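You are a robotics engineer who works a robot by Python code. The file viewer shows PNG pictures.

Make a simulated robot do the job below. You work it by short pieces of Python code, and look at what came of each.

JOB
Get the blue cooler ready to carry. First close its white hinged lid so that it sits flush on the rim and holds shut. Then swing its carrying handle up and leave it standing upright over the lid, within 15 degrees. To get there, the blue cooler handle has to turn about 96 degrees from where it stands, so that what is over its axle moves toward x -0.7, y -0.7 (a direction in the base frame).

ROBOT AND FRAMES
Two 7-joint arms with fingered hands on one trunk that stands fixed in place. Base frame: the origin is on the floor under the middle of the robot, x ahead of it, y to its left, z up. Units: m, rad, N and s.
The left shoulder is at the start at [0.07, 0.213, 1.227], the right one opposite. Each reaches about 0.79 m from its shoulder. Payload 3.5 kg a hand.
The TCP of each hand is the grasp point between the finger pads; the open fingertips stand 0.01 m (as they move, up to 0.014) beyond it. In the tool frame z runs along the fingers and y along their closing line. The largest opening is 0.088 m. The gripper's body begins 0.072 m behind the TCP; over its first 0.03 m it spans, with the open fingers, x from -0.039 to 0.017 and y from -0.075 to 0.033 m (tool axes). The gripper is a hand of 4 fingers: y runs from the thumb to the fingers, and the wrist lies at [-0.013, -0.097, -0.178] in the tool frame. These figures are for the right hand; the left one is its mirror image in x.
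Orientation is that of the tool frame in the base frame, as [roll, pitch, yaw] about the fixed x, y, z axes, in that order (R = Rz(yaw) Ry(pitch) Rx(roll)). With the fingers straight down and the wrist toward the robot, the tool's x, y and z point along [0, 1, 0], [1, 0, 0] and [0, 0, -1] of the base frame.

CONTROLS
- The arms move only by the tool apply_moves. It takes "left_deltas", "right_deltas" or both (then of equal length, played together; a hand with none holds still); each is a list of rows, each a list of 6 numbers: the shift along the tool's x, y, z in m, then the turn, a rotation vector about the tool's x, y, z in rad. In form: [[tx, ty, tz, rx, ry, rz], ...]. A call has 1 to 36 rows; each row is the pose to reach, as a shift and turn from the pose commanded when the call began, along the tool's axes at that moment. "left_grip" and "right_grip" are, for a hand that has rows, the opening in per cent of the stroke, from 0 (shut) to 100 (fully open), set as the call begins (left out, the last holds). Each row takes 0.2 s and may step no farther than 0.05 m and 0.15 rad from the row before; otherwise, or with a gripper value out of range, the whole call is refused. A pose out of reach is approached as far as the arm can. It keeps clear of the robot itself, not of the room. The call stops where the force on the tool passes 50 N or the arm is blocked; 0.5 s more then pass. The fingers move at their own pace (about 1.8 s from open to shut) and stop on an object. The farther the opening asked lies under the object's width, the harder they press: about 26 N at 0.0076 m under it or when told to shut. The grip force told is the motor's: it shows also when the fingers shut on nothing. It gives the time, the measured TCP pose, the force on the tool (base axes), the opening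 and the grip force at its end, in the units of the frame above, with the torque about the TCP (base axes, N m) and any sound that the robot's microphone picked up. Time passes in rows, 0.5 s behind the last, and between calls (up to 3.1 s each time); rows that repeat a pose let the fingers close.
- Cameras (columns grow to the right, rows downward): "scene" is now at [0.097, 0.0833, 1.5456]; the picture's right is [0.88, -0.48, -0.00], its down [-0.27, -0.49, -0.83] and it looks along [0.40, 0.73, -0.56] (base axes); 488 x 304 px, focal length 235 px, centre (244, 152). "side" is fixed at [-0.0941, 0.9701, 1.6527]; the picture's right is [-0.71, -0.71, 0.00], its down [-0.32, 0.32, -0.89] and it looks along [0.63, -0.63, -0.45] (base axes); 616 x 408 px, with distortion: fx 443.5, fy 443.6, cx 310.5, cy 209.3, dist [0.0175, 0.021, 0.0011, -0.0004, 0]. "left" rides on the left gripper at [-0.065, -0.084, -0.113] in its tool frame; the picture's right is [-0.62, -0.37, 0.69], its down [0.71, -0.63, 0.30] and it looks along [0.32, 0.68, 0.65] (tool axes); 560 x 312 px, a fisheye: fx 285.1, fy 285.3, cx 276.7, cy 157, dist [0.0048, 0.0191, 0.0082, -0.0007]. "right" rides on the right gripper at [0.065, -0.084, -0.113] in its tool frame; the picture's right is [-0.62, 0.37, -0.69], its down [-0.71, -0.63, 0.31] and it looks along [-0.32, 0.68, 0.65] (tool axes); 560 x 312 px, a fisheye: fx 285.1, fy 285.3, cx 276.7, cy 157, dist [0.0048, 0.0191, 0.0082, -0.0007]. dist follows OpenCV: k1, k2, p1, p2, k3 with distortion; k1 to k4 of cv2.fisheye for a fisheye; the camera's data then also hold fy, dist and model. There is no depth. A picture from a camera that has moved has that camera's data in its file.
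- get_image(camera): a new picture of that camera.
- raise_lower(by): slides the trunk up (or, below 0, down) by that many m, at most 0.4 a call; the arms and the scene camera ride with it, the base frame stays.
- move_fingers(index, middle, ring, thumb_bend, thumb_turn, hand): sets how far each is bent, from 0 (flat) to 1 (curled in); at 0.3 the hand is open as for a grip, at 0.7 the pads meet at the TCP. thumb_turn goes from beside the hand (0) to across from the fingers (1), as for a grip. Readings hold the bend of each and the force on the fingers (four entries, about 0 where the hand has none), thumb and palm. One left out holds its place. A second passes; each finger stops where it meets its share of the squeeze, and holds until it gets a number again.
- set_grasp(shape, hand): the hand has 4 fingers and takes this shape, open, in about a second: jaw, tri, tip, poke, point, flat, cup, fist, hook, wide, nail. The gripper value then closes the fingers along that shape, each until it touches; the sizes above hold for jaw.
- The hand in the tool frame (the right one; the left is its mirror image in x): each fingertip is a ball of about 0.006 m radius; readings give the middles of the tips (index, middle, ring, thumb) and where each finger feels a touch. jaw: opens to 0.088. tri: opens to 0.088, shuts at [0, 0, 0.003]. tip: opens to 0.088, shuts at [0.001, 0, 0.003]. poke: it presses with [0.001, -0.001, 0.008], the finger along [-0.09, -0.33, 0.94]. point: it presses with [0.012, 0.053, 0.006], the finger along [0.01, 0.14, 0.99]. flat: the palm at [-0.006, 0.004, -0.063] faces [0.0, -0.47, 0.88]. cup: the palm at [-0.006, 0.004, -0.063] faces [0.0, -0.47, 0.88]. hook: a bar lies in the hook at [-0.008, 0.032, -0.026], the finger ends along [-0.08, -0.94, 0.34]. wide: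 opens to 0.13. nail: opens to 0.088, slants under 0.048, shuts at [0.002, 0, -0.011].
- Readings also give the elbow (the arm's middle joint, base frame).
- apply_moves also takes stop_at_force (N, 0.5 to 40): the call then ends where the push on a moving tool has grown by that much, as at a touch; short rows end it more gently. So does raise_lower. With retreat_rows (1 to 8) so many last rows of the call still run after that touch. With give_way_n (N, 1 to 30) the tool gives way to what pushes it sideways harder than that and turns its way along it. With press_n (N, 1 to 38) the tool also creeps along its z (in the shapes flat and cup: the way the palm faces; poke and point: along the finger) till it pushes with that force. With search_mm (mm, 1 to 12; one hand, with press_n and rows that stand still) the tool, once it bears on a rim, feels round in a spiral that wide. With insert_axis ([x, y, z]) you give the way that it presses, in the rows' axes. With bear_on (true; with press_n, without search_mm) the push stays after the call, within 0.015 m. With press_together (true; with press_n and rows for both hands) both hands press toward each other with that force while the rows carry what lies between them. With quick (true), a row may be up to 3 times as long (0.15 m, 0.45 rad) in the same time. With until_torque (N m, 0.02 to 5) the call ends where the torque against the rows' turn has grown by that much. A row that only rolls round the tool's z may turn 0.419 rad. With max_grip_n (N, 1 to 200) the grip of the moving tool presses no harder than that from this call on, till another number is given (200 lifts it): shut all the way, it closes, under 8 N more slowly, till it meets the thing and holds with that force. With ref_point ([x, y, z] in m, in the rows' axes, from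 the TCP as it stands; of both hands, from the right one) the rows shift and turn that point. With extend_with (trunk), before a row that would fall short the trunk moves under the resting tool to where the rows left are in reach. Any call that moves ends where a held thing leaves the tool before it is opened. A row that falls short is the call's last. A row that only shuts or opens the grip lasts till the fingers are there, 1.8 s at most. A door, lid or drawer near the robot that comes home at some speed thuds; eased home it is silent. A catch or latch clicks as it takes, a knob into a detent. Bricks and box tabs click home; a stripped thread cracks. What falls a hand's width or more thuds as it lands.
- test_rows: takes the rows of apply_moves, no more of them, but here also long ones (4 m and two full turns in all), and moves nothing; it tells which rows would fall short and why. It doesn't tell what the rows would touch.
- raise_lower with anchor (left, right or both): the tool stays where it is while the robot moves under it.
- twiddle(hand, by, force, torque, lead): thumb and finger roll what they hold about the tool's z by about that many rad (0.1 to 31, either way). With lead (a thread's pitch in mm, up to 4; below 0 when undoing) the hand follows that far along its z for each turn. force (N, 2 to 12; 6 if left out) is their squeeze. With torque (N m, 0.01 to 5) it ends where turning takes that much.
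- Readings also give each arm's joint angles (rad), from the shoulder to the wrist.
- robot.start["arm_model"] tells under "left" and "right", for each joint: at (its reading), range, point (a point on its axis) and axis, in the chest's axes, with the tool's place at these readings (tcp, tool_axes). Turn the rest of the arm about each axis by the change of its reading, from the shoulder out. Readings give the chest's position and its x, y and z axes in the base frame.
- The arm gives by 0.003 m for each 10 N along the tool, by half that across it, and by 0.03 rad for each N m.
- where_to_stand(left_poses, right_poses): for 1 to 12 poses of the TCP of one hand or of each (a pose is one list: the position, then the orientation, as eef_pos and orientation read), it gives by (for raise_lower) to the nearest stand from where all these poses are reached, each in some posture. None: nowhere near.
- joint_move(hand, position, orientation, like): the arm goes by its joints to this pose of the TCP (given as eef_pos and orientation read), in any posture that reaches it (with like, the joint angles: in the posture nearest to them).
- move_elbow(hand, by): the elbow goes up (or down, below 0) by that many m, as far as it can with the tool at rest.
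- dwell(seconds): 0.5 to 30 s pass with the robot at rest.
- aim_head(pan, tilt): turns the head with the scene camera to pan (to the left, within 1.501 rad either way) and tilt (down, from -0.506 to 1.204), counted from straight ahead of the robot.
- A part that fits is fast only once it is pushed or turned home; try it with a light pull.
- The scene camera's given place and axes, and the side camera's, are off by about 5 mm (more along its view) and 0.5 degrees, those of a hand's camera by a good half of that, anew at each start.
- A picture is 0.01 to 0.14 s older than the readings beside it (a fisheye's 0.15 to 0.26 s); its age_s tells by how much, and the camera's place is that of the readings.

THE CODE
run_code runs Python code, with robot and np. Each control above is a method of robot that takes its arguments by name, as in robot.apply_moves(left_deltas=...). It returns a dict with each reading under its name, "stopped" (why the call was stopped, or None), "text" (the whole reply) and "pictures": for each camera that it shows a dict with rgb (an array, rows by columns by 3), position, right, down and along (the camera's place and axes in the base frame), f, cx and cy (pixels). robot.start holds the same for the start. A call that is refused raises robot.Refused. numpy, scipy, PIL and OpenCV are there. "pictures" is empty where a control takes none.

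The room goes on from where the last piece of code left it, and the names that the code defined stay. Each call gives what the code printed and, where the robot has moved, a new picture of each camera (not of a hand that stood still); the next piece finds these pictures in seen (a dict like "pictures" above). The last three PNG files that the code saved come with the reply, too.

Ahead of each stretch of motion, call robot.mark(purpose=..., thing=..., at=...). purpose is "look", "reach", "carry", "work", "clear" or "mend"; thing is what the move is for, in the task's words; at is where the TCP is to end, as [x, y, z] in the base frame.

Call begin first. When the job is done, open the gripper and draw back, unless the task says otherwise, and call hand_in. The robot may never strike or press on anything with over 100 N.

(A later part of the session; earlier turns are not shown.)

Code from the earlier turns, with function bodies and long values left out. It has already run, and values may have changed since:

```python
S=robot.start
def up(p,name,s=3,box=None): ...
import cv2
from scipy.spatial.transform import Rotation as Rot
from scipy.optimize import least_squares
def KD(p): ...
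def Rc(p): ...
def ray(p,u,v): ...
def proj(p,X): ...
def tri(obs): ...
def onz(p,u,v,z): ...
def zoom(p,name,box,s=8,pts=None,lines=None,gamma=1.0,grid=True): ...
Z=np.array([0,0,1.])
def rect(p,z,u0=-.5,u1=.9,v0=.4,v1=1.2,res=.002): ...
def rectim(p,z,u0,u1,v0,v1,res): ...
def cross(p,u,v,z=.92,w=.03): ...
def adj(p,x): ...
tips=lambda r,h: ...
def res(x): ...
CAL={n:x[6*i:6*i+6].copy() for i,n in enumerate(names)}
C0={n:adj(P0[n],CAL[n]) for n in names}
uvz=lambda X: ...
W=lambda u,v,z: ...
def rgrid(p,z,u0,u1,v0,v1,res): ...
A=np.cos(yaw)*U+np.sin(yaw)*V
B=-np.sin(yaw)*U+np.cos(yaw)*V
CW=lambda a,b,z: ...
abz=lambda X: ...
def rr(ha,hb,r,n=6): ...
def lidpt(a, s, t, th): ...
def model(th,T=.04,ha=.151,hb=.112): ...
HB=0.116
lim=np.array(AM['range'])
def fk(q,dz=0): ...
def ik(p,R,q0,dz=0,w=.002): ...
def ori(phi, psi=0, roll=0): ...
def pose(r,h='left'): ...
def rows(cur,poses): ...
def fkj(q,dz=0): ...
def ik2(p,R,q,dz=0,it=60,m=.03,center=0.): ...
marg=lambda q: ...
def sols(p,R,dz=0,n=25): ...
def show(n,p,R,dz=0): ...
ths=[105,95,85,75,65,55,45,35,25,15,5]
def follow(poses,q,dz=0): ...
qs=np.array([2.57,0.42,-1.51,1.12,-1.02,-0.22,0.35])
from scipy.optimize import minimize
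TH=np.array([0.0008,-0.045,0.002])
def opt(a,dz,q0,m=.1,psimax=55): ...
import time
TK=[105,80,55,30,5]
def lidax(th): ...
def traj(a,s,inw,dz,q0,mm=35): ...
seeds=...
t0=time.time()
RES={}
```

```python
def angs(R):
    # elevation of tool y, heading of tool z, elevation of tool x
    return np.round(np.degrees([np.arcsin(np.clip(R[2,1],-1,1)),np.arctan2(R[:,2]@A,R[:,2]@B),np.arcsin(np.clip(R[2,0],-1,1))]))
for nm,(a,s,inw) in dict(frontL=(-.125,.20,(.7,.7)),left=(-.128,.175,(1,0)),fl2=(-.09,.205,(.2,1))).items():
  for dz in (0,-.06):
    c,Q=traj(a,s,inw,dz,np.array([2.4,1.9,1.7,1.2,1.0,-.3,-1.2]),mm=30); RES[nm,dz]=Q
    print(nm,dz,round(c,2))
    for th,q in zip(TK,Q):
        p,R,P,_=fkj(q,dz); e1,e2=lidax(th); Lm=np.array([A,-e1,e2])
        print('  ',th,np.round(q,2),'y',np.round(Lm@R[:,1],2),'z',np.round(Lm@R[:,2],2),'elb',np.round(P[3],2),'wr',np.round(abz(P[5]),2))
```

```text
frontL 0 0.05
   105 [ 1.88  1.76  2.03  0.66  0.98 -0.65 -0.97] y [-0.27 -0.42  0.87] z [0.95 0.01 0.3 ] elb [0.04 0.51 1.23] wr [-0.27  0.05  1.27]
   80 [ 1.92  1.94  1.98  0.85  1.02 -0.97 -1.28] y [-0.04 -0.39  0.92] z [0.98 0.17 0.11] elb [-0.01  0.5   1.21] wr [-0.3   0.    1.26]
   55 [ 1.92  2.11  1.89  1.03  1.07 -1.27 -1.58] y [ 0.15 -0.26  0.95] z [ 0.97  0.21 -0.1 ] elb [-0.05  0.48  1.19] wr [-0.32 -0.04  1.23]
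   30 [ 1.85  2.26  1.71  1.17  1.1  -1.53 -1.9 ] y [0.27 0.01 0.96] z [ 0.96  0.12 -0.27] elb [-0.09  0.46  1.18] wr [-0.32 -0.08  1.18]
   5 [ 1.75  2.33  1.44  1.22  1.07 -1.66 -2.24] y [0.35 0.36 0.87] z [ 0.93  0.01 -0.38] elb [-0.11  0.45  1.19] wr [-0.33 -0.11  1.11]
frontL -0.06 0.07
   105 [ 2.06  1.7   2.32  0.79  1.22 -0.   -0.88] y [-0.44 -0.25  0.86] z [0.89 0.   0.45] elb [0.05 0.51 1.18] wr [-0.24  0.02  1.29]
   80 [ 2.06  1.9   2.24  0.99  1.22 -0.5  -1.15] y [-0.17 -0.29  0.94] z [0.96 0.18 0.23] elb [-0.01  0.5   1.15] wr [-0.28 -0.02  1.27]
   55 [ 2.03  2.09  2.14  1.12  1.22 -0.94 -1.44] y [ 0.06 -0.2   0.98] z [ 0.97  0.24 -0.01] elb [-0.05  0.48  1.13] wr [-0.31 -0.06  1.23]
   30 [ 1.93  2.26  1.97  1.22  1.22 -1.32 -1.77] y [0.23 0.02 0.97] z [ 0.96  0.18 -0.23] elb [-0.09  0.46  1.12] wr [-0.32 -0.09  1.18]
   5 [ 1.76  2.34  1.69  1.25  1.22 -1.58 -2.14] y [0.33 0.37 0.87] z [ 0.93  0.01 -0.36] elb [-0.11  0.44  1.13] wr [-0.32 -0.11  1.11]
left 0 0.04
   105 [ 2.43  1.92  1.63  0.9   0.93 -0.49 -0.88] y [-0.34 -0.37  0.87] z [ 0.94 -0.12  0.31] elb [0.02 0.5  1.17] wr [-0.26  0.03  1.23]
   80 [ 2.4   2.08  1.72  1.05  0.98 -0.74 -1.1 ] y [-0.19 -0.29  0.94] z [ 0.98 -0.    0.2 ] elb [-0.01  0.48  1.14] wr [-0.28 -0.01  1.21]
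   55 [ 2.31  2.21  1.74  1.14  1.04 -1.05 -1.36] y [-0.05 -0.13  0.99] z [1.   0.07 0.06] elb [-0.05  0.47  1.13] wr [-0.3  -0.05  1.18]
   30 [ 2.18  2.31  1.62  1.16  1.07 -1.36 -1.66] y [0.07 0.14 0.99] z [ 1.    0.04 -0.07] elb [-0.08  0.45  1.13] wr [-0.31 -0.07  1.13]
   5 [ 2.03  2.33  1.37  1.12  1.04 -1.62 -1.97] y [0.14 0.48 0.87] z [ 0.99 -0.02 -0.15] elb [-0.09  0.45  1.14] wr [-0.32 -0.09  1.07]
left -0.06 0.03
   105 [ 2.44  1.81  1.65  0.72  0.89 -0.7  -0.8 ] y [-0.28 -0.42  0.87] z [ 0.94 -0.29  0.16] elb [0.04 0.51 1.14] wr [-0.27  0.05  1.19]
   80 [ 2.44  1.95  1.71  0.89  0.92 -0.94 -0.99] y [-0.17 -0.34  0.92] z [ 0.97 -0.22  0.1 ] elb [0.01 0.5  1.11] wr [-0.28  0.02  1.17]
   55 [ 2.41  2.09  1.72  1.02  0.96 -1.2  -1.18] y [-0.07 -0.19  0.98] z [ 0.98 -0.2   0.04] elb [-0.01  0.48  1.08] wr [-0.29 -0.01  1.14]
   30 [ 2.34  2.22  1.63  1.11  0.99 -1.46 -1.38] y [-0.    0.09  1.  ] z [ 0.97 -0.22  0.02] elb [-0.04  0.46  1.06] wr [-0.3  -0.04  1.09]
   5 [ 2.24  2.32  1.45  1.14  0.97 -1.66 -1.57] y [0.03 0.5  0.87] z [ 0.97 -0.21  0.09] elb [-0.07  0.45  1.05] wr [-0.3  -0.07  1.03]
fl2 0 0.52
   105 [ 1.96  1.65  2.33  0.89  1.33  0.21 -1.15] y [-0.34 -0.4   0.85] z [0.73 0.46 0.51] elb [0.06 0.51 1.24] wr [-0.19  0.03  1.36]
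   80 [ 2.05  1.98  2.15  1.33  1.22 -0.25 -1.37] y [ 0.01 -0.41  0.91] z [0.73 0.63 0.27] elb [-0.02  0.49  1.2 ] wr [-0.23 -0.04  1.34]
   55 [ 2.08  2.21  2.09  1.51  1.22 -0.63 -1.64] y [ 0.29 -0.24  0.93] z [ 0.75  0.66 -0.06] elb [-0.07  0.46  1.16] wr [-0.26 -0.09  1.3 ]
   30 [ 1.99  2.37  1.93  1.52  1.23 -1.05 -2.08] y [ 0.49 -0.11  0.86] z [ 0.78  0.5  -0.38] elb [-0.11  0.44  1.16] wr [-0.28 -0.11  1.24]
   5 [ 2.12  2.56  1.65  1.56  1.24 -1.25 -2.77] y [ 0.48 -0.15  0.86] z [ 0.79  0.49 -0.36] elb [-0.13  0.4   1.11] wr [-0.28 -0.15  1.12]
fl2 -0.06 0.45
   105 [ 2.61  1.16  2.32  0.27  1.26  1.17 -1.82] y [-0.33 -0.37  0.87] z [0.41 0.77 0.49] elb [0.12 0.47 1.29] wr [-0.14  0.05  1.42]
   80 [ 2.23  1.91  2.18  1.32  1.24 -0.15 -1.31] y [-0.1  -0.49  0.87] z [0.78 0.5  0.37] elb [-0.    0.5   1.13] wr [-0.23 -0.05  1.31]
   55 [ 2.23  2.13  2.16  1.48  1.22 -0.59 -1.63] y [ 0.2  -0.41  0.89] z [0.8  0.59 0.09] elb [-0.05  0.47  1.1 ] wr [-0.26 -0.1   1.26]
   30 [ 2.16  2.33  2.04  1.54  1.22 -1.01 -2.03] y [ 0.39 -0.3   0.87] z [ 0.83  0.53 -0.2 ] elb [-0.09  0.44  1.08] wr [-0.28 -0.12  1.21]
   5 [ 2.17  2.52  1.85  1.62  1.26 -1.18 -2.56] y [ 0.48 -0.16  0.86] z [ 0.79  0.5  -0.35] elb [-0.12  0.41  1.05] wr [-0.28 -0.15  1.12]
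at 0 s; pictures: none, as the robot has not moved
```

```python
def rv(ax,deg): return Rot.from_rotvec(np.array(ax)*np.radians(deg)).as_matrix()
def lidori(th,phi,roll,yawl=0):
    # closed lid: heading +A, pitch phi, roll about A (positive: tool y leans to the hinge)
    return rv(A,-th)@rv(A,-roll)@rv(Z,yawl)@ori(phi,90)
def lidpose(th,off=0):
    phi=np.interp(th,[5,105],[62,100]); roll=np.interp(th,[5,105],[15,-15]); a=np.interp(th,[5,40,105],[-.125,-.122,-.115])
    return lidpt(a,.172,.021+off,th),lidori(th,phi,roll,np.interp(th,[5,105],[5,8]))
P=[lidpose(t) for t in ths]
q0,_=ik2(*P[0],np.array([2.2,1.85,1.8,.8,.95,-.55,-.9]),center=.1)
Q,E=follow(P,q0)
for t,q,e,(p,R) in zip(ths,Q,E,P):
    e1,e2=lidax(t); Lm=np.array([A,-e1,e2])
    print(t,np.round(q,2),round(e,4),round(marg(q),2),'y',np.round(Lm@R[:,1],2),'z',np.round(Lm@R[:,2],2),np.round(fkj(q)[2][3],2))
pg=P[0][0]-.10*A+.02*Z; Rg=P[0][1]
qg,e=ik2(pg,Rg,q0,center=.1); print(qg,e)
qS=np.array(S['left_joint angles'])
for f in np.linspace(0,1,11):
    p,R,Pt,_=fkj(qS+(qg-qS)*f); T=p+np.array(S['left_fingertips'])@R.T
    print(round(f,1),np.round(abz(p),3),'ring',np.round(abz(T[2]),3),'thumb',np.round(abz(T[3]),3),'wr',np.round(abz(Pt[5]),2))
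print(robot.test_rows(left_deltas=rows(pose(S),[(pg,Rg)]+P))['text'])
```

```text
105 [ 1.36  1.87  1.93  0.84  0.4  -0.94 -0.33] 0.0 0.64 y [-0.17 -0.28  0.94] z [0.98 0.09 0.2 ] [0.01 0.5  1.25]
95 [ 1.51  1.95  1.81  0.95  0.31 -0.99 -0.36] 0.0 0.61 y [-0.11 -0.22  0.97] z [0.99 0.11 0.13] [-0.01  0.5   1.24]
85 [ 1.61  2.03  1.73  1.03  0.23 -1.05 -0.39] 0.0 0.54 y [-0.04 -0.16  0.99] z [0.99 0.12 0.06] [-0.04  0.49  1.23]
75 [ 1.68  2.09  1.66  1.1   0.15 -1.12 -0.43] 0.0 0.47 y [ 0.02 -0.1   0.99] z [ 0.99  0.13 -0.01] [-0.05  0.48  1.22]
65 [ 1.74  2.15  1.6   1.16  0.07 -1.21 -0.48] 0.0 0.41 y [ 0.09 -0.04  1.  ] z [ 0.99  0.12 -0.08] [-0.07  0.47  1.2 ]
55 [ 1.78  2.2   1.54  1.19 -0.02 -1.29 -0.54] 0.0 0.37 y [0.16 0.02 0.99] z [ 0.98  0.11 -0.16] [-0.08  0.47  1.19]
45 [ 1.82  2.24  1.48  1.22 -0.11 -1.39 -0.6 ] 0.0 0.33 y [0.22 0.07 0.97] z [ 0.97  0.09 -0.23] [-0.09  0.46  1.19]
35 [ 1.85  2.27  1.41  1.22 -0.21 -1.48 -0.66] 0.0 0.3 y [0.28 0.13 0.95] z [ 0.95  0.07 -0.29] [-0.09  0.46  1.18]
25 [ 1.87  2.29  1.35  1.22 -0.3  -1.57 -0.74] 0.0 0.28 y [0.35 0.18 0.92] z [ 0.93  0.04 -0.36] [-0.09  0.45  1.17]
15 [ 1.89  2.29  1.28  1.2  -0.36 -1.65 -0.85] 0.0 0.27 y [0.41 0.23 0.88] z [ 0.91 -0.   -0.42] [-0.09  0.45  1.16]
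5 [ 1.89  2.29  1.21  1.18 -0.4  -1.72 -1.  ] 0.0 0.28 y [0.47 0.27 0.84] z [ 0.88 -0.05 -0.47] [-0.09  0.45  1.16]
[ 0.8059  1.7505  2.2328  0.2399  0.1595 -1.355  -0.141 ] 0.02764527138478707
0.0 [ 0.141 -0.035  1.552] ring [0.161 0.016 1.552] thumb [ 0.104 -0.069  1.55 ] wr [ 0.06 -0.09  1.73]
0.1 [0.188 0.017 1.485] ring [0.215 0.065 1.478] thumb [ 0.148 -0.013  1.484] wr [0.08 0.01 1.66]
0.2 [0.214 0.058 1.417] ring [0.244 0.103 1.405] thumb [0.172 0.03  1.415] wr [0.08 0.09 1.57]
0.3 [0.216 0.093 1.351] ring [0.247 0.136 1.336] thumb [0.176 0.064 1.349] wr [0.06 0.14 1.47]
0.4 [0.196 0.124 1.291] ring [0.226 0.167 1.273] thumb [0.159 0.09  1.289] wr [0.02 0.18 1.38]
0.5 [0.154 0.151 1.239] ring [0.18  0.194 1.218] thumb [0.123 0.112 1.238] wr [-0.04  0.19  1.29]
0.6 [0.092 0.171 1.199] ring [0.112 0.216 1.175] thumb [0.068 0.127 1.199] wr [-0.11  0.18  1.23]
0.7 [0.015 0.182 1.177] ring [0.027 0.229 1.151] thumb [0.001 0.134 1.179] wr [-0.18  0.15  1.2 ]
0.8 [-0.067  0.183  1.178] ring [-0.065  0.231  1.151] thumb [-0.071  0.133  1.181] wr [-0.26  0.11  1.2 ]
0.9 [-0.144  0.176  1.208] ring [-0.151  0.224  1.182] thumb [-0.139  0.126  1.209] wr [-0.31  0.07  1.23]
1.0 [-0.202  0.164  1.264] ring [-0.217  0.212  1.242] thumb [-0.189  0.115  1.263] wr [-0.35  0.03  1.28]
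left hand would fall short: row 1, 2, 5 (row 1: joint 1, 4 at its end (1 is at the shoulder); short by 0.156 m and 0.524 rad; another posture of the arm reaches the last pose; with extend_with the robot looks for a place from which the rows are in reach)
left fingertips at the last pose, as now bent (base frame): [[0.195, 0.573, 1.172], [0.204, 0.583, 1.168], [0.211, 0.595, 1.164], [0.141, 0.585, 1.09]]
at 0 s; pictures: scene, side
```

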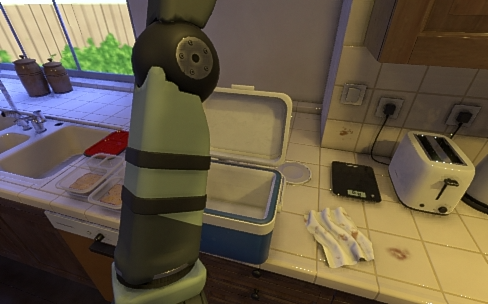

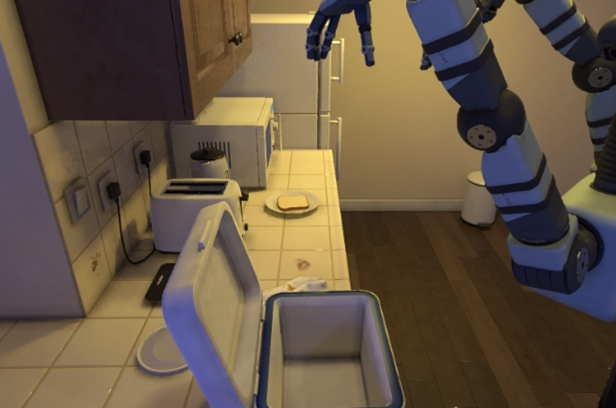

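```python
def handpts(open_=1.):
    y=.007+.043*open_; L=[]
    for xf in (-.006,.009,.023):
        L+=[(xf,y,.002,.008),(xf,.5*y+.026,-.022,.009),(xf,.2*y+.032,-.045,.009),(xf,.022,-.068,.012)]
    L+=[(0,-y,.001,.009),(0,-.6*y-.017,-.028,.01),(0,-.036,-.06,.018),(.01,-.005,-.09,.028),(.01,-.045,-.1,.03),(-.065,-.084,-.113,.028),(.013,-.097,-.178,.045),(.012,-.07,-.14,.04)]
    return np.array(L)
HP=handpts()
def sdf_box(l,ha,hb,hz,r=.03):
    d=np.abs(l[:,:2])-[ha-r,hb-r]; d2=np.linalg.norm(np.maximum(d,0),axis=1)+np.minimum(d.max(1),0)-r
    w=np.c_[d2,np.abs(l[:,2])-hz]; return np.linalg.norm(np.maximum(w,0),axis=1)+np.minimum(w.max(1),0)
def lidclear(p,R,th,HP=HP):
    X=p+HP[:,:3]@R.T; e1,e2=lidax(th); l=(X-lidpt(0,HB,.021,th))@np.array([A,e1,e2]).T
    return sdf_box(l,.151,.112,.021)-HP[:,3]
def boxclear(p,R,HP=HP):
    X=p+HP[:,:3]@R.T; l=(X-CW(0,0,1.005))@np.array([A,B,Z]).T
    return sdf_box(l,.151,.112,.09)-HP[:,3]
def lidpose(th,off=0):
    phi=np.interp(th,[5,105],[62,98]); roll=np.interp(th,[5,105],[15,-15]); a=np.interp(th,[5,40,105],[-.125,-.122,-.118])
    return lidpt(a,.172,.021+off,th),lidori(th,phi,roll,np.interp(th,[5,105],[5,22]))
pG,RG=lidpose(105); print(np.round(lidclear(pG,RG,105),3))
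N=9
qG,e=ik2(pG,RG,np.array([2.3,1.6,1.6,.8,.7,-.6,-.8])); print(qG,e)
def f(xx):
    Q=np.vstack([qS,xx.reshape(-1,7)]); r=[]; PP=[]
    for i,q in enumerate(Q):
        p,R,_,_=fkj(q); PP.append(p)
        if 0<i<N:
            need=.03 if i<N-2 else (.02 if i==N-2 else .011)
            r+=list(80*np.maximum(0,need-lidclear(p,R,105)))
        if i>0: r+=list(2*np.maximum(0,.3-np.minimum(q-lim[:,0],lim[:,1]-q)))
    r+=list(200*(p-pG))+list(30*cv2.Rodrigues(R@RG.T)[0].ravel())
    wt=np.r_[np.ones(N-3),1.3,1.8,2.6][:,None]
    return np.r_[r,(np.diff(Q,axis=0)*wt).ravel(),(10*np.diff(PP,axis=0)*wt).ravel(),10*np.diff(PP,2,axis=0).ravel()]
init=[];q=qS
for i in range(1,N+1):
    fr=i/N; R=Rot.from_rotvec(fr*Rot.from_matrix(RG@pose(S)[1].T).as_rotvec()).as_matrix()@pose(S)[1]
    p=(1-fr)**2*pose(S)[0]+2*fr*(1-fr)*CW(-.3,.12,1.40)+fr**2*pG
    q,_=ik2(p,R,qS+(qG-qS)*fr); init.append(q)
so=least_squares(f,np.ravel(init),max_nfev=40); QI=np.vstack([qS,so.x.reshape(-1,7)])
for q in QI:
    p,R,Pt,_=fkj(q); print(np.round(q,2),np.round(abz(p),3),np.round(lidclear(p,R,105).min(),3),np.round(np.array([A,B,Z])@R[:,2],2))
way=[fkj(q)[:2] for q in QI[1:-1]]+[(pG,RG)]
print(robot.test_rows(left_deltas=rows(pose(S),way+[lidpose(t) for t in ths[1:]]))['text'])
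```

```text
[0.017 0.012 0.005 0.019 0.021 0.015 0.011 0.024 0.024 0.019 0.017 0.029 0.017 0.02  0.014 0.025 0.041 0.083 0.119 0.078]
[ 0.6891  1.833   2.5356  0.5934  0.7029 -1.028  -0.6831] 9.104390256927926e-05
[ 2.89  0.42 -0.11  0.26 -0.46 -1.96  0.04] [ 0.141 -0.035  1.552] 0.278 [ 0.  0. -1.]
[ 2.84  0.83  0.41  0.3  -0.44 -1.84  0.01] [0.109 0.017 1.521] 0.235 [ 0.54 -0.22 -0.81]
[ 2.68  1.11  0.8   0.34 -0.42 -1.74 -0.02] [0.069 0.059 1.487] 0.166 [ 0.79 -0.36 -0.49]
[ 2.44  1.32  1.16  0.42 -0.39 -1.62 -0.06] [0.026 0.092 1.452] 0.075 [ 0.91 -0.37 -0.2 ]
[ 2.13  1.49  1.48  0.51 -0.35 -1.46 -0.09] [-0.019  0.121  1.416] 0.037 [ 0.96 -0.27 -0.  ]
[ 1.74  1.63  1.76  0.61 -0.32 -1.28 -0.12] [-0.063  0.148  1.38 ] 0.03 [ 1.   -0.08  0.05]
[ 1.3   1.77  1.98  0.69 -0.25 -1.11 -0.14] [-0.098  0.172  1.345] 0.03 [ 0.99  0.12 -0.07]
[ 1.03  1.84  2.06  0.72 -0.16 -1.02 -0.1 ] [-0.115  0.188  1.312] 0.018 [ 0.96  0.2  -0.2 ]
[ 0.88  1.89  2.07  0.76 -0.09 -1.02 -0.05] [-0.118  0.187  1.277] 0.01 [ 0.94  0.18 -0.3 ]
[ 0.8   1.93  2.06  0.79 -0.06 -1.03 -0.04] [-0.118  0.181  1.256] 0.005 [ 0.92  0.14 -0.37]
left hand would fall short: row 12, 13, 14, 15, 16, 17 (row 12: joint 1, 4, 5 at its end (1 is at the shoulder); short by 0.011 m and 0.035 rad; another posture of the arm reaches the last pose; with extend_with the robot looks for a place from which the rows are in reach)
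left fingertips at the last pose, as now bent (base frame): [[0.195, 0.573, 1.172], [0.204, 0.583, 1.168], [0.211, 0.595, 1.164], [0.141, 0.585, 1.09]]
at 0 s; pictures: scene, side
```

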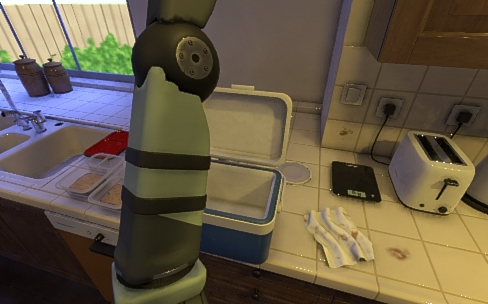

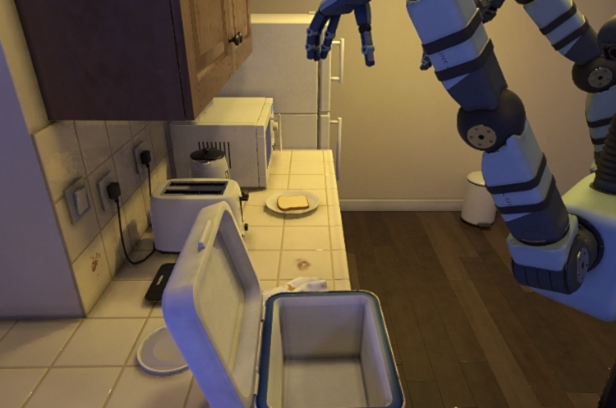

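```python
X,e=tri([(C0['scene'],379.5,62),(C0['side'],194,119.5),(C0['left'],244.5,96)]); print('cabinet corner',abz(X),e)
for k in (4,5,6):
  for q1 in (QI[k][0],2.2):
    pk,Rk=fkj(QI[k])[:2]; qq=QI[k].copy(); qq[0]=q1; qk,e=ik2(pk,Rk,qq)
    print(k,np.round(qk,2),e)
    o=[]
    for fr in np.linspace(0,1,11):
        p,R,_,_=fkj(qS+(qk-qS)*fr); o.append(np.r_[abz(p),lidclear(p,R,105).min()])
    print(np.round(np.array(o).T,2))
```

```text
cabinet corner [0.3631 0.2663 1.3933] [array([-0.6, -0.6]), array([-0.4,  0.4]), array([ 0.9, -1. ])]
4 [ 2.13  1.49  1.48  0.51 -0.35 -1.46 -0.09] 0.0
[[ 0.14  0.16  0.17  0.18  0.18  0.17  0.15  0.12  0.08  0.04 -0.02]
 [-0.04 -0.01  0.02  0.04  0.05  0.07  0.09  0.1   0.11  0.12  0.12]
 [ 1.55  1.52  1.49  1.47  1.45  1.44  1.43  1.42  1.42  1.42  1.42]
 [ 0.28  0.24  0.21  0.19  0.17  0.15  0.12  0.08  0.04  0.03  0.04]]
4 [ 2.16  1.49  1.46  0.52 -0.34 -1.46 -0.1 ] 5.788299989504374e-05
[[ 0.14  0.16  0.17  0.18  0.18  0.17  0.15  0.12  0.08  0.04 -0.02]
 [-0.04 -0.01  0.02  0.04  0.05  0.07  0.09  0.1   0.11  0.12  0.12]
 [ 1.55  1.52  1.49  1.47  1.45  1.44  1.43  1.42  1.42  1.42  1.42]
 [ 0.28  0.24  0.21  0.19  0.17  0.15  0.12  0.08  0.04  0.03  0.04]]
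5 [ 1.74  1.63  1.76  0.61 -0.32 -1.28 -0.12] 0.0
[[ 0.14  0.17  0.19  0.2   0.2   0.19  0.16  0.12  0.07  0.   -0.06]
 [-0.04  0.    0.03  0.06  0.08  0.1   0.12  0.14  0.15  0.15  0.15]
 [ 1.55  1.51  1.47  1.43  1.41  1.38  1.37  1.36  1.36  1.36  1.38]
 [ 0.28  0.23  0.19  0.17  0.13  0.08  0.03 -0.01 -0.02 -0.    0.03]]
5 [ 1.77  1.62  1.71  0.58 -0.39 -1.29 -0.06] 0.00016332447840265957
[[ 0.14  0.17  0.19  0.2   0.2   0.19  0.16  0.12  0.07  0.01 -0.06]
 [-0.04  0.    0.03  0.06  0.08  0.1   0.12  0.14  0.15  0.15  0.15]
 [ 1.55  1.51  1.47  1.44  1.41  1.39  1.37  1.36  1.36  1.37  1.38]
 [ 0.28  0.23  0.19  0.17  0.13  0.09  0.04  0.   -0.01 -0.    0.03]]
6 [ 1.3   1.77  1.98  0.69 -0.25 -1.11 -0.14] 0.0
[[ 0.14  0.18  0.21  0.22  0.22  0.2   0.16  0.1   0.04 -0.03 -0.1 ]
 [-0.04  0.01  0.05  0.08  0.1   0.13  0.15  0.17  0.18  0.18  0.17]
 [ 1.55  1.49  1.43  1.38  1.34  1.31  1.29  1.28  1.28  1.3   1.34]
 [ 0.28  0.21  0.17  0.12  0.05 -0.01 -0.05 -0.05 -0.04 -0.04  0.03]]
6 [ 1.32  1.78  1.99  0.71 -0.17 -1.1  -0.21] 0.00010323569809373571
[[ 0.14  0.18  0.21  0.22  0.22  0.2   0.16  0.1   0.04 -0.03 -0.1 ]
 [-0.04  0.01  0.05  0.08  0.1   0.13  0.15  0.17  0.18  0.18  0.17]
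 [ 1.55  1.49  1.44  1.39  1.35  1.31  1.29  1.28  1.28  1.3   1.34]
 [ 0.28  0.21  0.17  0.12  0.06 -0.   -0.05 -0.05 -0.04 -0.04  0.03]]
at 0 s; pictures: none, as the robot has not moved
```

```python
def mk_lidpose(y0,phi0=98,r0=-15,phi1=62,r1=15,y1=5):
    def lp(th,off=0):
        phi=np.interp(th,[5,105],[phi1,phi0]); roll=np.interp(th,[5,105],[r1,r0]); a=np.interp(th,[5,40,105],[-.125,-.122,-.118])
        return lidpt(a,.172,.023+off,th),lidori(th,phi,roll,np.interp(th,[5,105],[y1,y0]))
    return lp
def plan_in(pG,RG,q5t,init):
    def f(xx):
        Q=np.vstack([qS,xx.reshape(-1,7)]); r=[]; PP=[]
        for i,q in enumerate(Q):
            p,R,_,_=fkj(q); PP.append(p)
            if 0<i<N:
                need=.03 if i<N-2 else (.02 if i==N-2 else .011)
                r+=list(80*np.maximum(0,need-lidclear(p,R,105)))
            if i>0: r+=list(2*np.maximum(0,.3-np.minimum(q-lim[:,0],lim[:,1]-q)))
            if 2<i<N-2: r.append(1.*(q[4]-q5t))
        r+=list(200*(p-pG))+list(30*cv2.Rodrigues(R@RG.T)[0].ravel())
        wt=np.r_[np.ones(N-3),1.3,1.8,2.6][:,None]
        return np.r_[r,(np.diff(Q,axis=0)*wt).ravel(),(10*np.diff(PP,axis=0)*wt).ravel(),10*np.diff(PP,2,axis=0).ravel()]
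    so=least_squares(f,init.ravel(),max_nfev=25); return np.vstack([qS,so.x.reshape(-1,7)])
VAR={}
for y0 in (5,15):
  for q5t in (0.,.6):
    lp=mk_lidpose(y0); pG,RG=lp(105); Qv=plan_in(pG,RG,q5t,QI[1:]); VAR[y0,q5t]=Qv
    way=[fkj(q)[:2] for q in Qv[1:-1]]+[(pG,RG)]
    print(y0,q5t,np.round(Qv[4],2),np.round(Qv[-1],2))
    print('  ',robot.test_rows(left_deltas=rows(pose(S),way+[lp(t) for t in ths[1:]]))['text'].split('\n')[0])
```

```text
5 0.0 [ 2.29  1.49  1.4   0.5  -0.05 -1.49 -0.18] [ 1.33  1.84  1.84  0.76  0.15 -1.04 -0.12]
   every row is in reach
5 0.6 [ 2.32  1.51  1.53  0.52  0.48 -1.43 -0.45] [ 1.35  1.8   1.99  0.68  0.51 -1.03 -0.42]
   left hand would fall short: row 18 (row 18: the arm would meet the robot's body; short by 0.019 m and 0.087 rad; another posture of the arm reaches the last pose; with extend_with the robot looks for a place from which the rows are in reach)
15 0.0 [ 2.17  1.51  1.53  0.54 -0.05 -1.46 -0.19] [ 1.    1.87  2.03  0.76  0.11 -1.04 -0.15]
   left hand would fall short: row 13 (row 13: joint 1, 5 at its end (1 is at the shoulder); short by 0.021 m and 0.087 rad; another posture of the arm reaches the last pose; with extend_with the robot looks for a place from which the rows are in reach)
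15 0.6 [ 2.19  1.55  1.67  0.61  0.48 -1.39 -0.42] [ 1.    1.84  2.18  0.7   0.43 -1.04 -0.41]
   left hand would fall short: row 18 (row 18: the arm would meet the robot's body; short by 0.02 m and 0.087 rad; another posture of the arm reaches the last pose; with extend_with the robot looks for a place from which the rows are in reach)
at 0 s; pictures: scene, side
```

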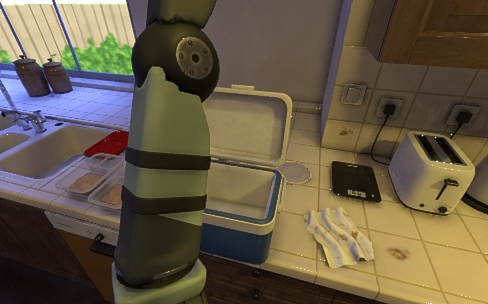

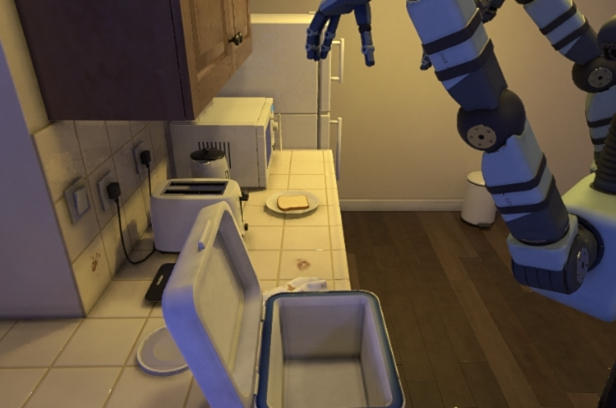

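```python
from scipy.interpolate import CubicSpline
from scipy.spatial.transform import RotationSpline
def smooth(poses,dp=.035,dr=.12,ease=True,n=None):
    Pp=np.array([p for p,R in poses]); Rr=Rot.from_matrix(np.array([R for p,R in poses]))
    d=np.maximum(np.linalg.norm(np.diff(Pp,axis=0),axis=1)/dp,(Rr[1:]*Rr[:-1].inv()).magnitude()/dr)+1e-6
    t=np.r_[0,np.cumsum(d)]; cs=CubicSpline(t,Pp,bc_type='natural'); rs=RotationSpline(t,Rr)
    if n is None: n=int(np.ceil(t[-1]))+(2 if ease else 0)
    w=np.ones(n)
    if ease and n>4: w[0]=w[-1]=.4; w[1]=w[-2]=.8
    tt=np.cumsum(w)/w.sum()*t[-1]
    return [(cs(s),rs(min(s,t[-1])).as_matrix()) for s in tt]
lp=mk_lidpose(5); Qv=VAR[5,0.]
wayin=[pose(S)]+[fkj(q)[:2] for q in Qv[1:-1]]+[lp(105)]
for p,R in wayin: print(np.round(abz(p),3),np.round(lidclear(p,R,105).min(),3),np.round(np.array([A,B,Z])@R[:,2],2),np.round(np.array([A,B,Z])@R[:,1],2))
in1=smooth(wayin[:8]); print(len(in1),[round(lidclear(p,R,105).min(),3) for p,R in in1])
TT=np.array([0.0008,-0.0501,0.0018])
def thumbpose(a,b,z,phi,roll,yawl):
    R=lidori(0,phi,roll,yawl); return CW(a,b,z)-R@TT,R
print(abz(lp(5)[0]+lp(5)[1]@TT), abz(lp(15)[0]+lp(15)[1]@TT))
endp=[thumbpose(-.158,-.065,1.108,55,5,5),thumbpose(-.168,-.065,1.095,48,3,5),thumbpose(-.168,-.065,1.07,42,0,5)]
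print(robot.test_rows(left_deltas=rows(pose(S),in1+wayin[8:]+[lp(t) for t in ths[1:-1]]+endp))['text'])
```

```text
[ 0.142 -0.03   1.55 ] 0.274 [ 0. -0. -1.] [ 0.73  0.69 -0.  ]
[0.106 0.017 1.522] 0.234 [ 0.57 -0.29 -0.77] [0.77 0.51 0.38]
[0.064 0.058 1.49 ] 0.154 [ 0.8  -0.45 -0.41] [0.6  0.54 0.58]
[0.018 0.091 1.456] 0.067 [ 0.88 -0.47 -0.09] [0.41 0.65 0.63]
[-0.03   0.121  1.421] 0.035 [ 0.93 -0.34  0.1 ] [0.21 0.75 0.63]
[-0.075  0.147  1.385] 0.03 [ 0.98 -0.12  0.14] [0.02 0.82 0.58]
[-0.11   0.172  1.346] 0.03 [0.99 0.08 0.09] [-0.11  0.9   0.42]
[-0.125  0.189  1.31 ] 0.018 [0.98 0.18 0.02] [-0.18  0.95  0.24]
[-0.122  0.186  1.276] 0.012 [ 0.99  0.16 -0.05] [-0.15  0.98  0.1 ]
[-0.118  0.183  1.255] 0.012 [ 0.99  0.14 -0.09] [-0.14  0.99  0.01]
23 [np.float64(0.272), np.float64(0.268), np.float64(0.262), np.float64(0.256), np.float64(0.25), np.float64(0.244), np.float64(0.236), np.float64(0.228), np.float64(0.218), np.float64(0.197), np.float64(0.163), np.float64(0.129), np.float64(0.097), np.float64(0.069), np.float64(0.05), np.float64(0.036), np.float64(0.035), np.float64(0.03), np.float64(0.027), np.float64(0.029), np.float64(0.023), np.float64(0.017), np.float64(0.018)]
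[-0.1469 -0.0698  1.0909] [-0.1432 -0.066   1.1208]
Traceback (most recent call last):
  File "code20", line 22, in <module>
    print(robot.test_rows(left_deltas=rows(pose(S),in1+wayin[8:]+[lp(t) for t in ths[1:-1]]+endp))['text'])
          ~~~~~~~~~~~~~~~^^^^^^^^^^^^^^^^^^^^^^^^^^^^^^^^^^^^^^^^^^^^^^^^^^^^^^^^^^^^^^^^^^^^^^^^^
Refused: the rows must be a list of 1 to 36 entries
at 0 s; pictures: none, as the robot has not moved
```

```python
print(robot.test_rows(left_deltas=rows(pose(S),in1+wayin[8:]+[lp(t) for t in (90,75,60,45,30,18)]+endp))['text'])
```

```text
left hand would fall short: row 32, 33, 34 (row 32: the arm would meet the robot's body; short by 0.014 m and 0.227 rad; another posture of the arm reaches the last pose; with extend_with the robot looks for a place from which the rows are in reach)
left fingertips at the last pose, as now bent (base frame): [[0.184, 0.553, 1.137], [0.194, 0.563, 1.137], [0.201, 0.575, 1.139], [0.129, 0.603, 1.071]]
at 0 s; pictures: scene, side
```

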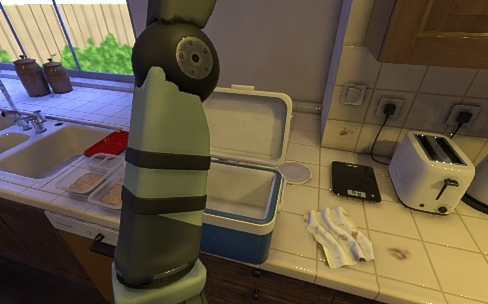

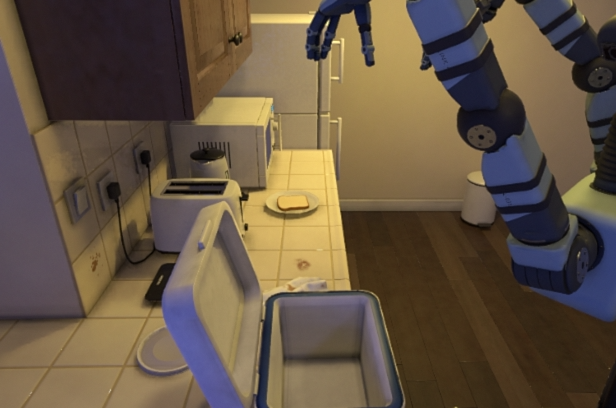

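```python
for y1,r1,ph in [(20,15,62),(30,10,62),(20,0,62),(35,0,60),(10,15,70)]:
    l2=mk_lidpose(5,phi1=ph,r1=r1,y1=y1)
    ep=[thumbpose(-.158,-.065,1.108,ph-4,r1*.7,y1),thumbpose(-.168,-.065,1.095,ph-10,r1*.5,y1),thumbpose(-.168,-.065,1.07,ph-17,r1*.3,y1)]
    print(y1,r1,ph,robot.test_rows(left_deltas=rows(pose(S),in1+wayin[8:]+[l2(t) for t in (90,75,60,45,30,18)]+ep))['text'].split('\n')[0])
```

```text
20 15 62 left hand would fall short: row 33 (row 33: the arm would meet the robot's body; short by 0.016 m and 0.087 rad; another posture of the arm reaches the last pose; with extend_with the robot looks for a place from which the rows are in reach)
30 10 62 every row is in reach
20 0 62 every row is in reach
35 0 60 every row is in reach
10 15 70 left hand would fall short: row 32, 33, 34 (row 32: the arm would meet the robot's body; short by 0.004 m and 0.052 rad; another posture of the arm reaches the last pose; with extend_with the robot looks for a place from which the rows are in reach)
at 0 s; pictures: scene, side
```

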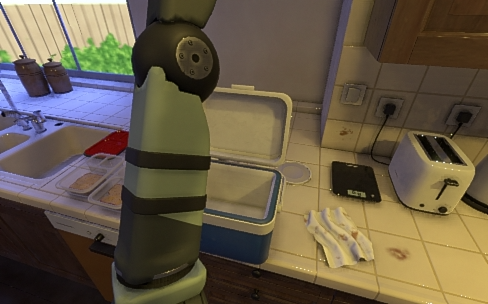

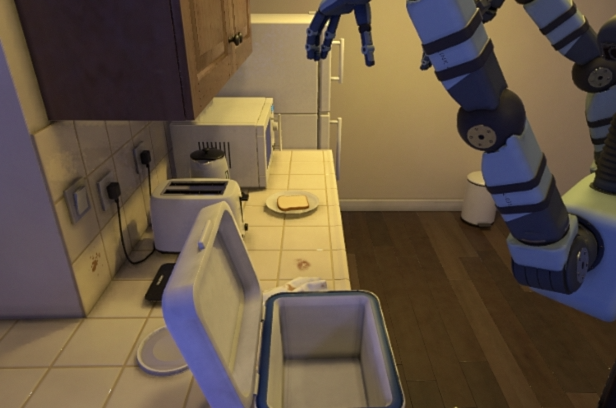

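```python
cur=pose(S)
def go(poses,**kw):
    global cur,last
    r=robot.apply_moves(left_deltas=rows(cur,poses),**kw); last=r
    m=pose(r)
    cur=poses[-1] if (r['stopped'] is None and np.linalg.norm(m[0]-poses[-1][0])<.008) else m
    print(r['text']); print('abz',abz(m[0]),'err',abz(m[0])-abz(poses[-1][0]),np.degrees(Rot.from_matrix(m[1]@poses[-1][1].T).magnitude()))
    print('F abz',np.array([A,B,Z])@r['left_contact_force'],'tips',[np.round(abz(t),3) for t in tips(r,'left')])
    return r
robot.mark(purpose='reach',thing='white cooler lid',at=list(map(float,lp(105)[0])))
r=go(in1,left_grip=100)
```

```text
time_s: 5.2
left_eef_pos: [0.3369, 0.7604, 1.3098]
left_orientation: [1.467, 1.322, 0.892]
left_contact_force: [-0.6, 0.1, 0.0]
left_ft_torque: [-0.02, -0.03, 0.04]
left_width: 0.0876
left_grip_force: 0.0
left_shape: jaw
left_bend: [0.3, 0.3, 0.3, 0.3, 0.97]
left_finger forces: [0.0, 0.1, 0.0, 0.1, 0.1, 0.0]
left_fingertips: [[-0.0058, 0.0486, 0.0021], [0.0095, 0.0498, 0.0024], [0.0234, 0.0499, -0.0002], [0.0008, -0.0501, 0.0018]]
left_joint angles: [2.194, 1.571, 0.824, 0.223, -0.834, -1.168, 0.613]
left_elbow: [0.0987, 0.5071, 1.2243]
right_eef_pos: [0.4034, 0.0581, 1.4892]
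right_orientation: [-3.139, 0.001, 1.572]
right_contact_force: [-0.6, -0.3, 0.1]
right_ft_torque: [0.02, 0.02, 0.03]
right_width: 0.0874
right_grip_force: 0.0
right_shape: jaw
right_bend: [0.3, 0.3, 0.3, 0.3, 0.97]
right_finger forces: [0.1, 0.0, 0.0, 0.1, 0.1, 0.0]
right_fingertips: [[0.0048, 0.0486, 0.0016], [-0.0082, 0.05, 0.0026], [-0.023, 0.0492, -0.0001], [-0.0001, -0.0495, 0.001]]
right_joint angles: [2.934, -0.298, 0.333, 0.618, -0.782, -1.66, 1.218]
right_elbow: [0.1534, -0.115, 1.4957]
left joints allow a turn about the tool's z of: [0.175, -0.873]
trunk travel left (down, up): [-0.79, 0.05]
chest position: [0.0023, 0.0041, 1.226]
chest axes: [[1.0, 0.0, -0.0015], [0.0, 1.0, -0.003], [0.0015, 0.003, 1.0]]
head pan, tilt: [1.072, 0.586]
abz [-0.1255  0.1898  1.3098] err [-0.001   0.001  -0.0004] 0.23430400797856543
F abz [-0.5041 -0.3405  0.    ] tips [array([-0.132,  0.235,  1.327]), array([-0.132,  0.24 ,  1.313]), array([-0.135,  0.243,  1.299]), array([-0.115,  0.143,  1.297])]
at 5 s; pictures: scene, left, side
```

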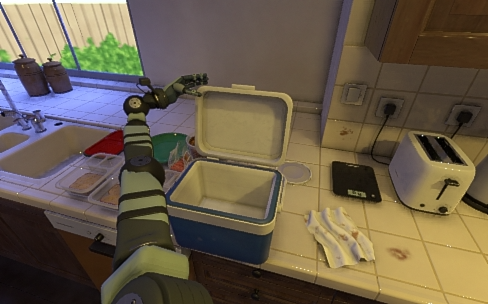

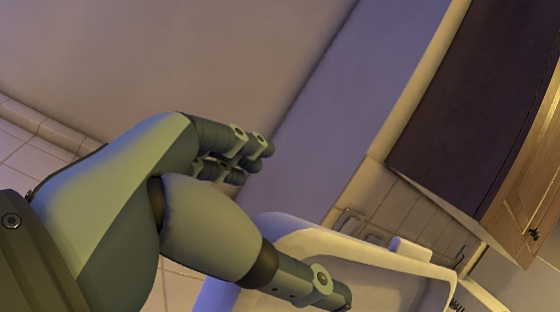

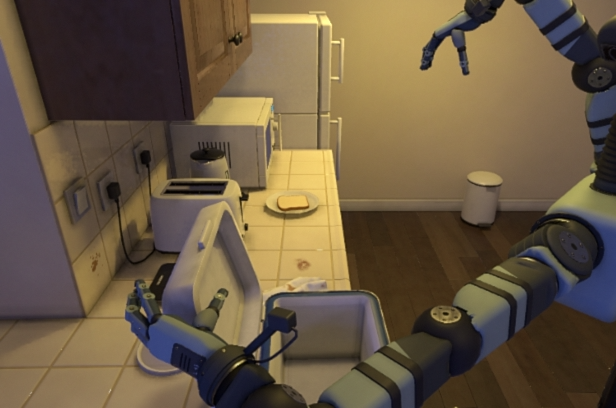

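```python
C1={k:adj(seen[k],CAL[k]) for k in ('scene','side','left')}
M=model(105,.042)
zoom(C1['scene'],'a.png',(110,65,310,275),6,gamma=.7,lines=M,pts=tips(last,'left'))
zoom(C1['side'],'b.png',(110,190,420,408),4,gamma=.7,lines=M,pts=tips(last,'left'))
zoom(C1['left'],'c.png',(160,100,480,312),4,gamma=.7,lines=M)
```

```text
at 5 s; pictures: a.png, b.png, c.png
```

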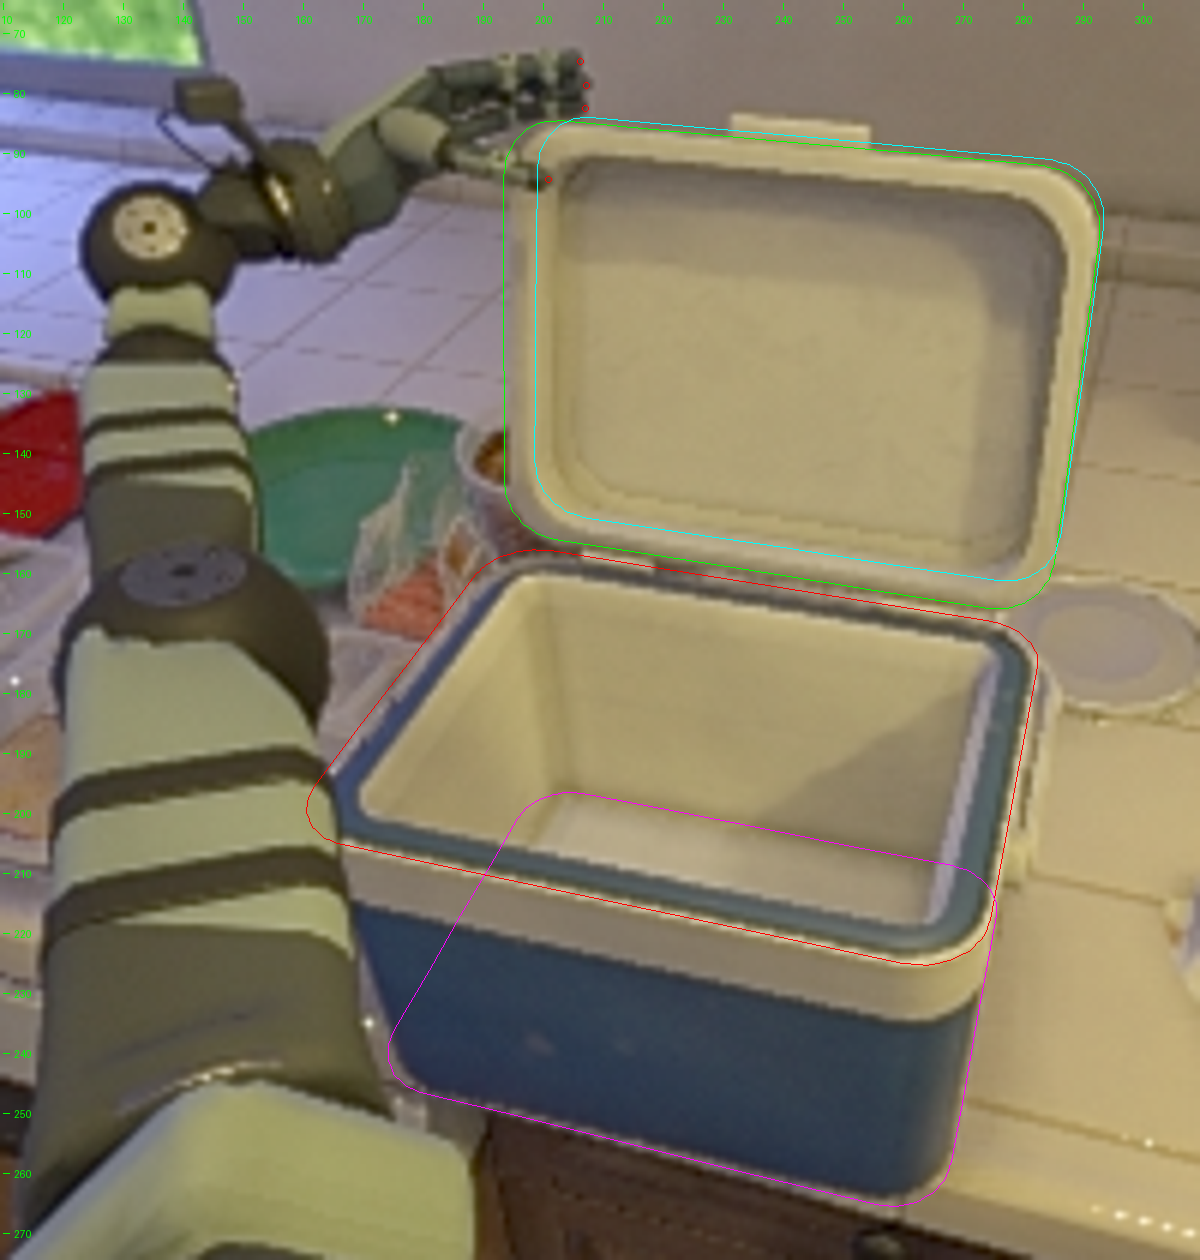

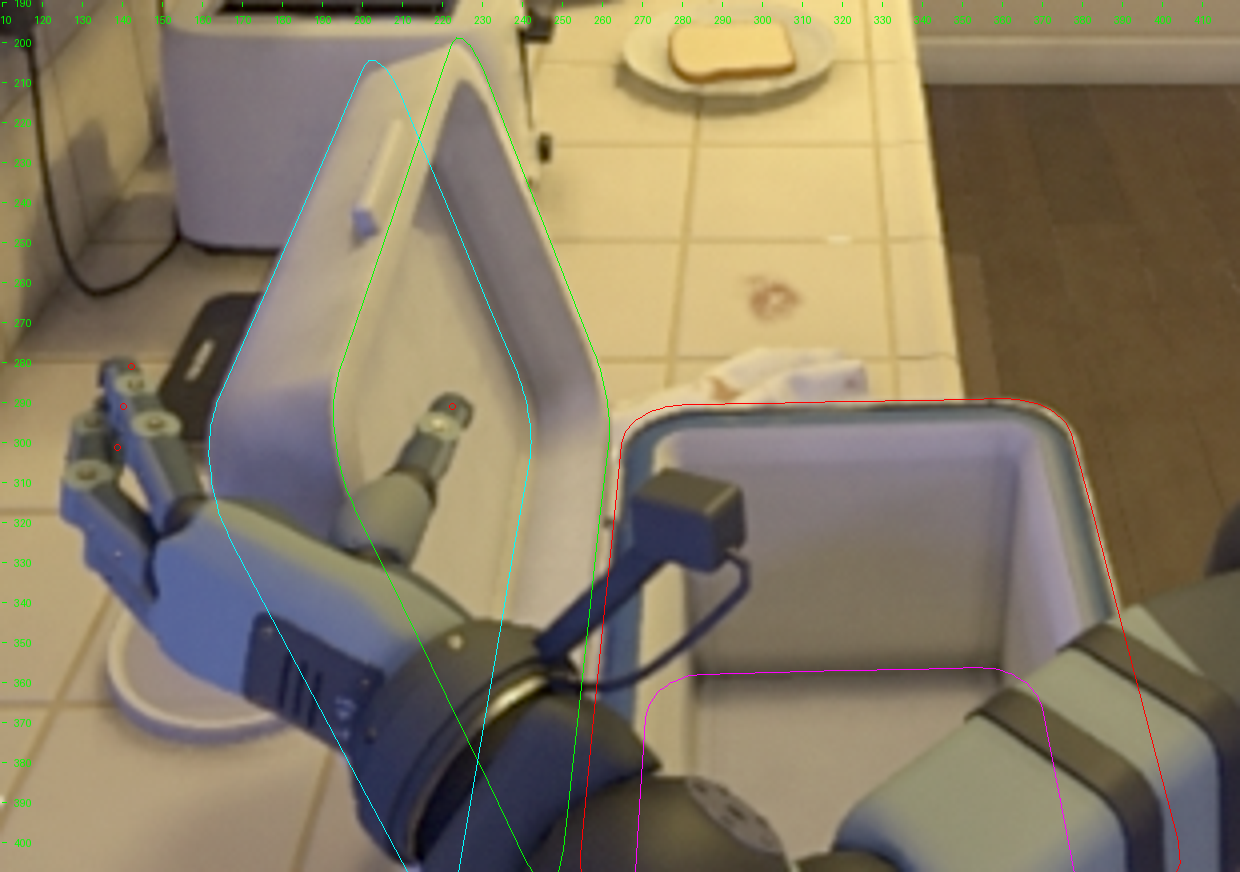

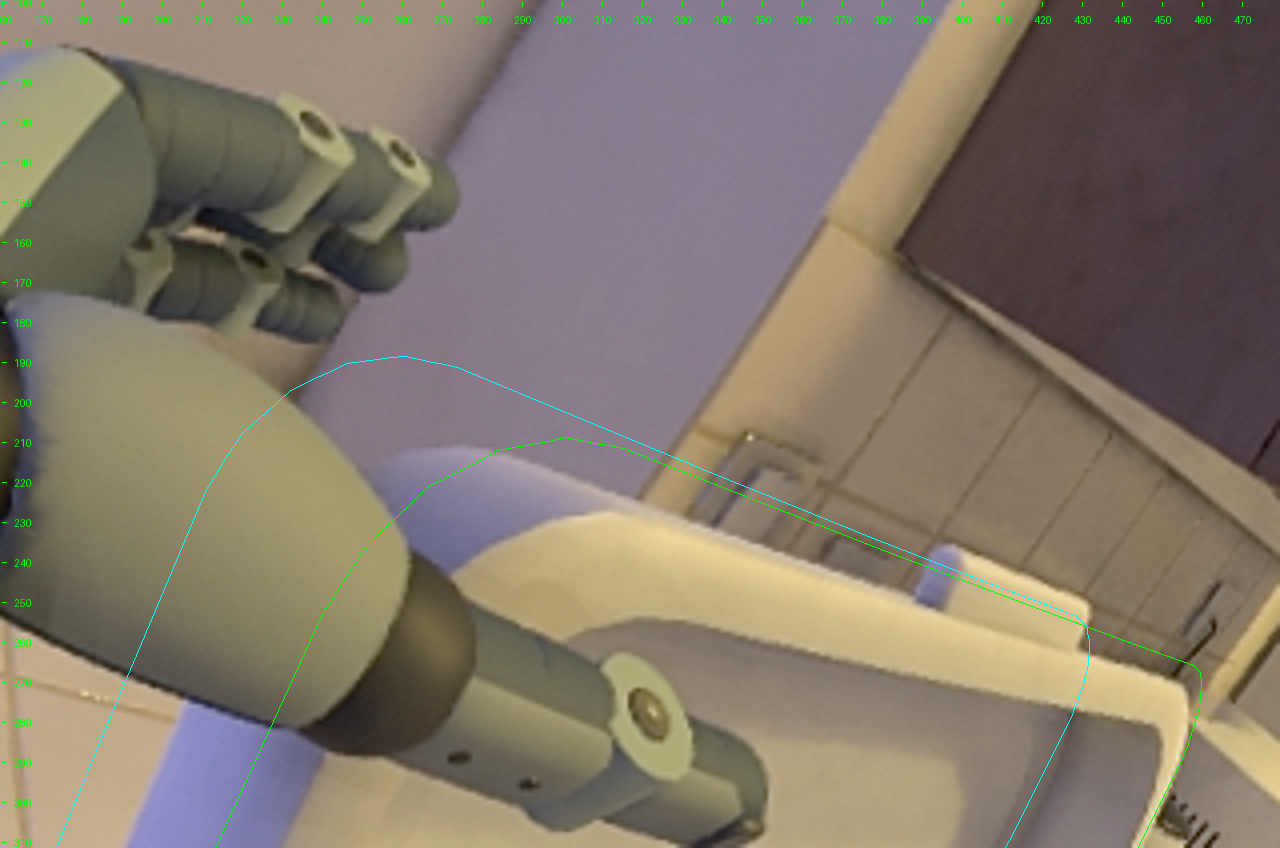

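```python
def curve(aL,aR,sm,t,th,r):
    Pq=rr((aR-aL)/2,(sm-.004)/2,r,12)
    return np.array([lidpt(a+(aL+aR)/2,b+(sm+.004)/2,t,th) for a,b in Pq])
def dist(p,C,q):
    u=proj(p,C); a=u[:-1]; d=u[1:]-a; q=np.array(q,float)
    tt=np.clip(((q-a)*d).sum(1)/((d*d).sum(1)+1e-9),0,1); return np.linalg.norm(a+tt[:,None]*d-q,axis=1).min()
ob=[('left',0,[(330,232),(420,261),(450,269),(310,227.5),(290,232),(274,242),(240,287),(229,311),(456,275),(452,295)]),
    ('left',1,[(275,211),(256,214),(204,278),(191,310)]),
    ('scene',0,[(194.5,120),(194.5,140),(215,86.5),(270,91.5),(291.5,110),(286,150)]),
    ('side',0,[(193,290),(223.5,201),(247,250),(205,250)]),('side',1,[(162,300),(202,209),(180,252)])]
def f(v):
    aL,aR,sm,T,th,r,ins=v; out=[]
    for k,l,pts in ob:
        C=curve(aL+ins*l,aR-ins*l,sm-ins*l,T*l,th,r)
        out+=[dist(C1[k],C,q)/(2. if k=='left' else 1) for q in pts]
    return np.array(out)
so=least_squares(f,[-.145,.148,.224,.042,105,.03,.001],x_scale=[.01,.01,.01,.01,2,.01,.01]); print(so.x,np.round(so.fun,1))
# things left of the cooler
for n,q in dict(bagtop=(181,140),bagbase=(176,170),jartop=(192,140),jarbase=(197,160),plate=(165,162),box=(170,175)).items():
    print(n,[np.round(abz(onz(C1['scene'],*q,z)),2) for z in (.92,1.0,1.05)])
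```

```text
[ -0.1411   0.1542   0.222    0.0446 106.2161   0.0352   0.0029] [1.3 0.8 0.2 0.8 0.4 0.5 0.3 0.3 0.4 0.7 0.9 1.5 0.3 0.4 2.1 1.8 1.3 1.5 1.6 1.5 1.2 1.5 0.1 0.9 1.2 2.2 1.3]
bagtop [array([-0.39,  0.45,  0.92]), array([-0.32,  0.33,  1.  ]), array([-0.27,  0.26,  1.05])]
bagbase [array([-0.3 ,  0.22,  0.92]), array([-0.24,  0.13,  1.  ]), array([-0.2 ,  0.07,  1.05])]
jartop [array([-0.34,  0.46,  0.92]), array([-0.27,  0.34,  1.  ]), array([-0.23,  0.27,  1.05])]
jarbase [array([-0.24,  0.31,  0.92]), array([-0.19,  0.21,  1.  ]), array([-0.16,  0.15,  1.05])]
plate [array([-0.37,  0.26,  0.92]), array([-0.3 ,  0.16,  1.  ]), array([-0.26,  0.11,  1.05])]
box [array([-0.31,  0.18,  0.92]), array([-0.25,  0.1 ,  1.  ]), array([-0.21,  0.05,  1.05])]
at 5 s; pictures: none, as the robot has not moved
```

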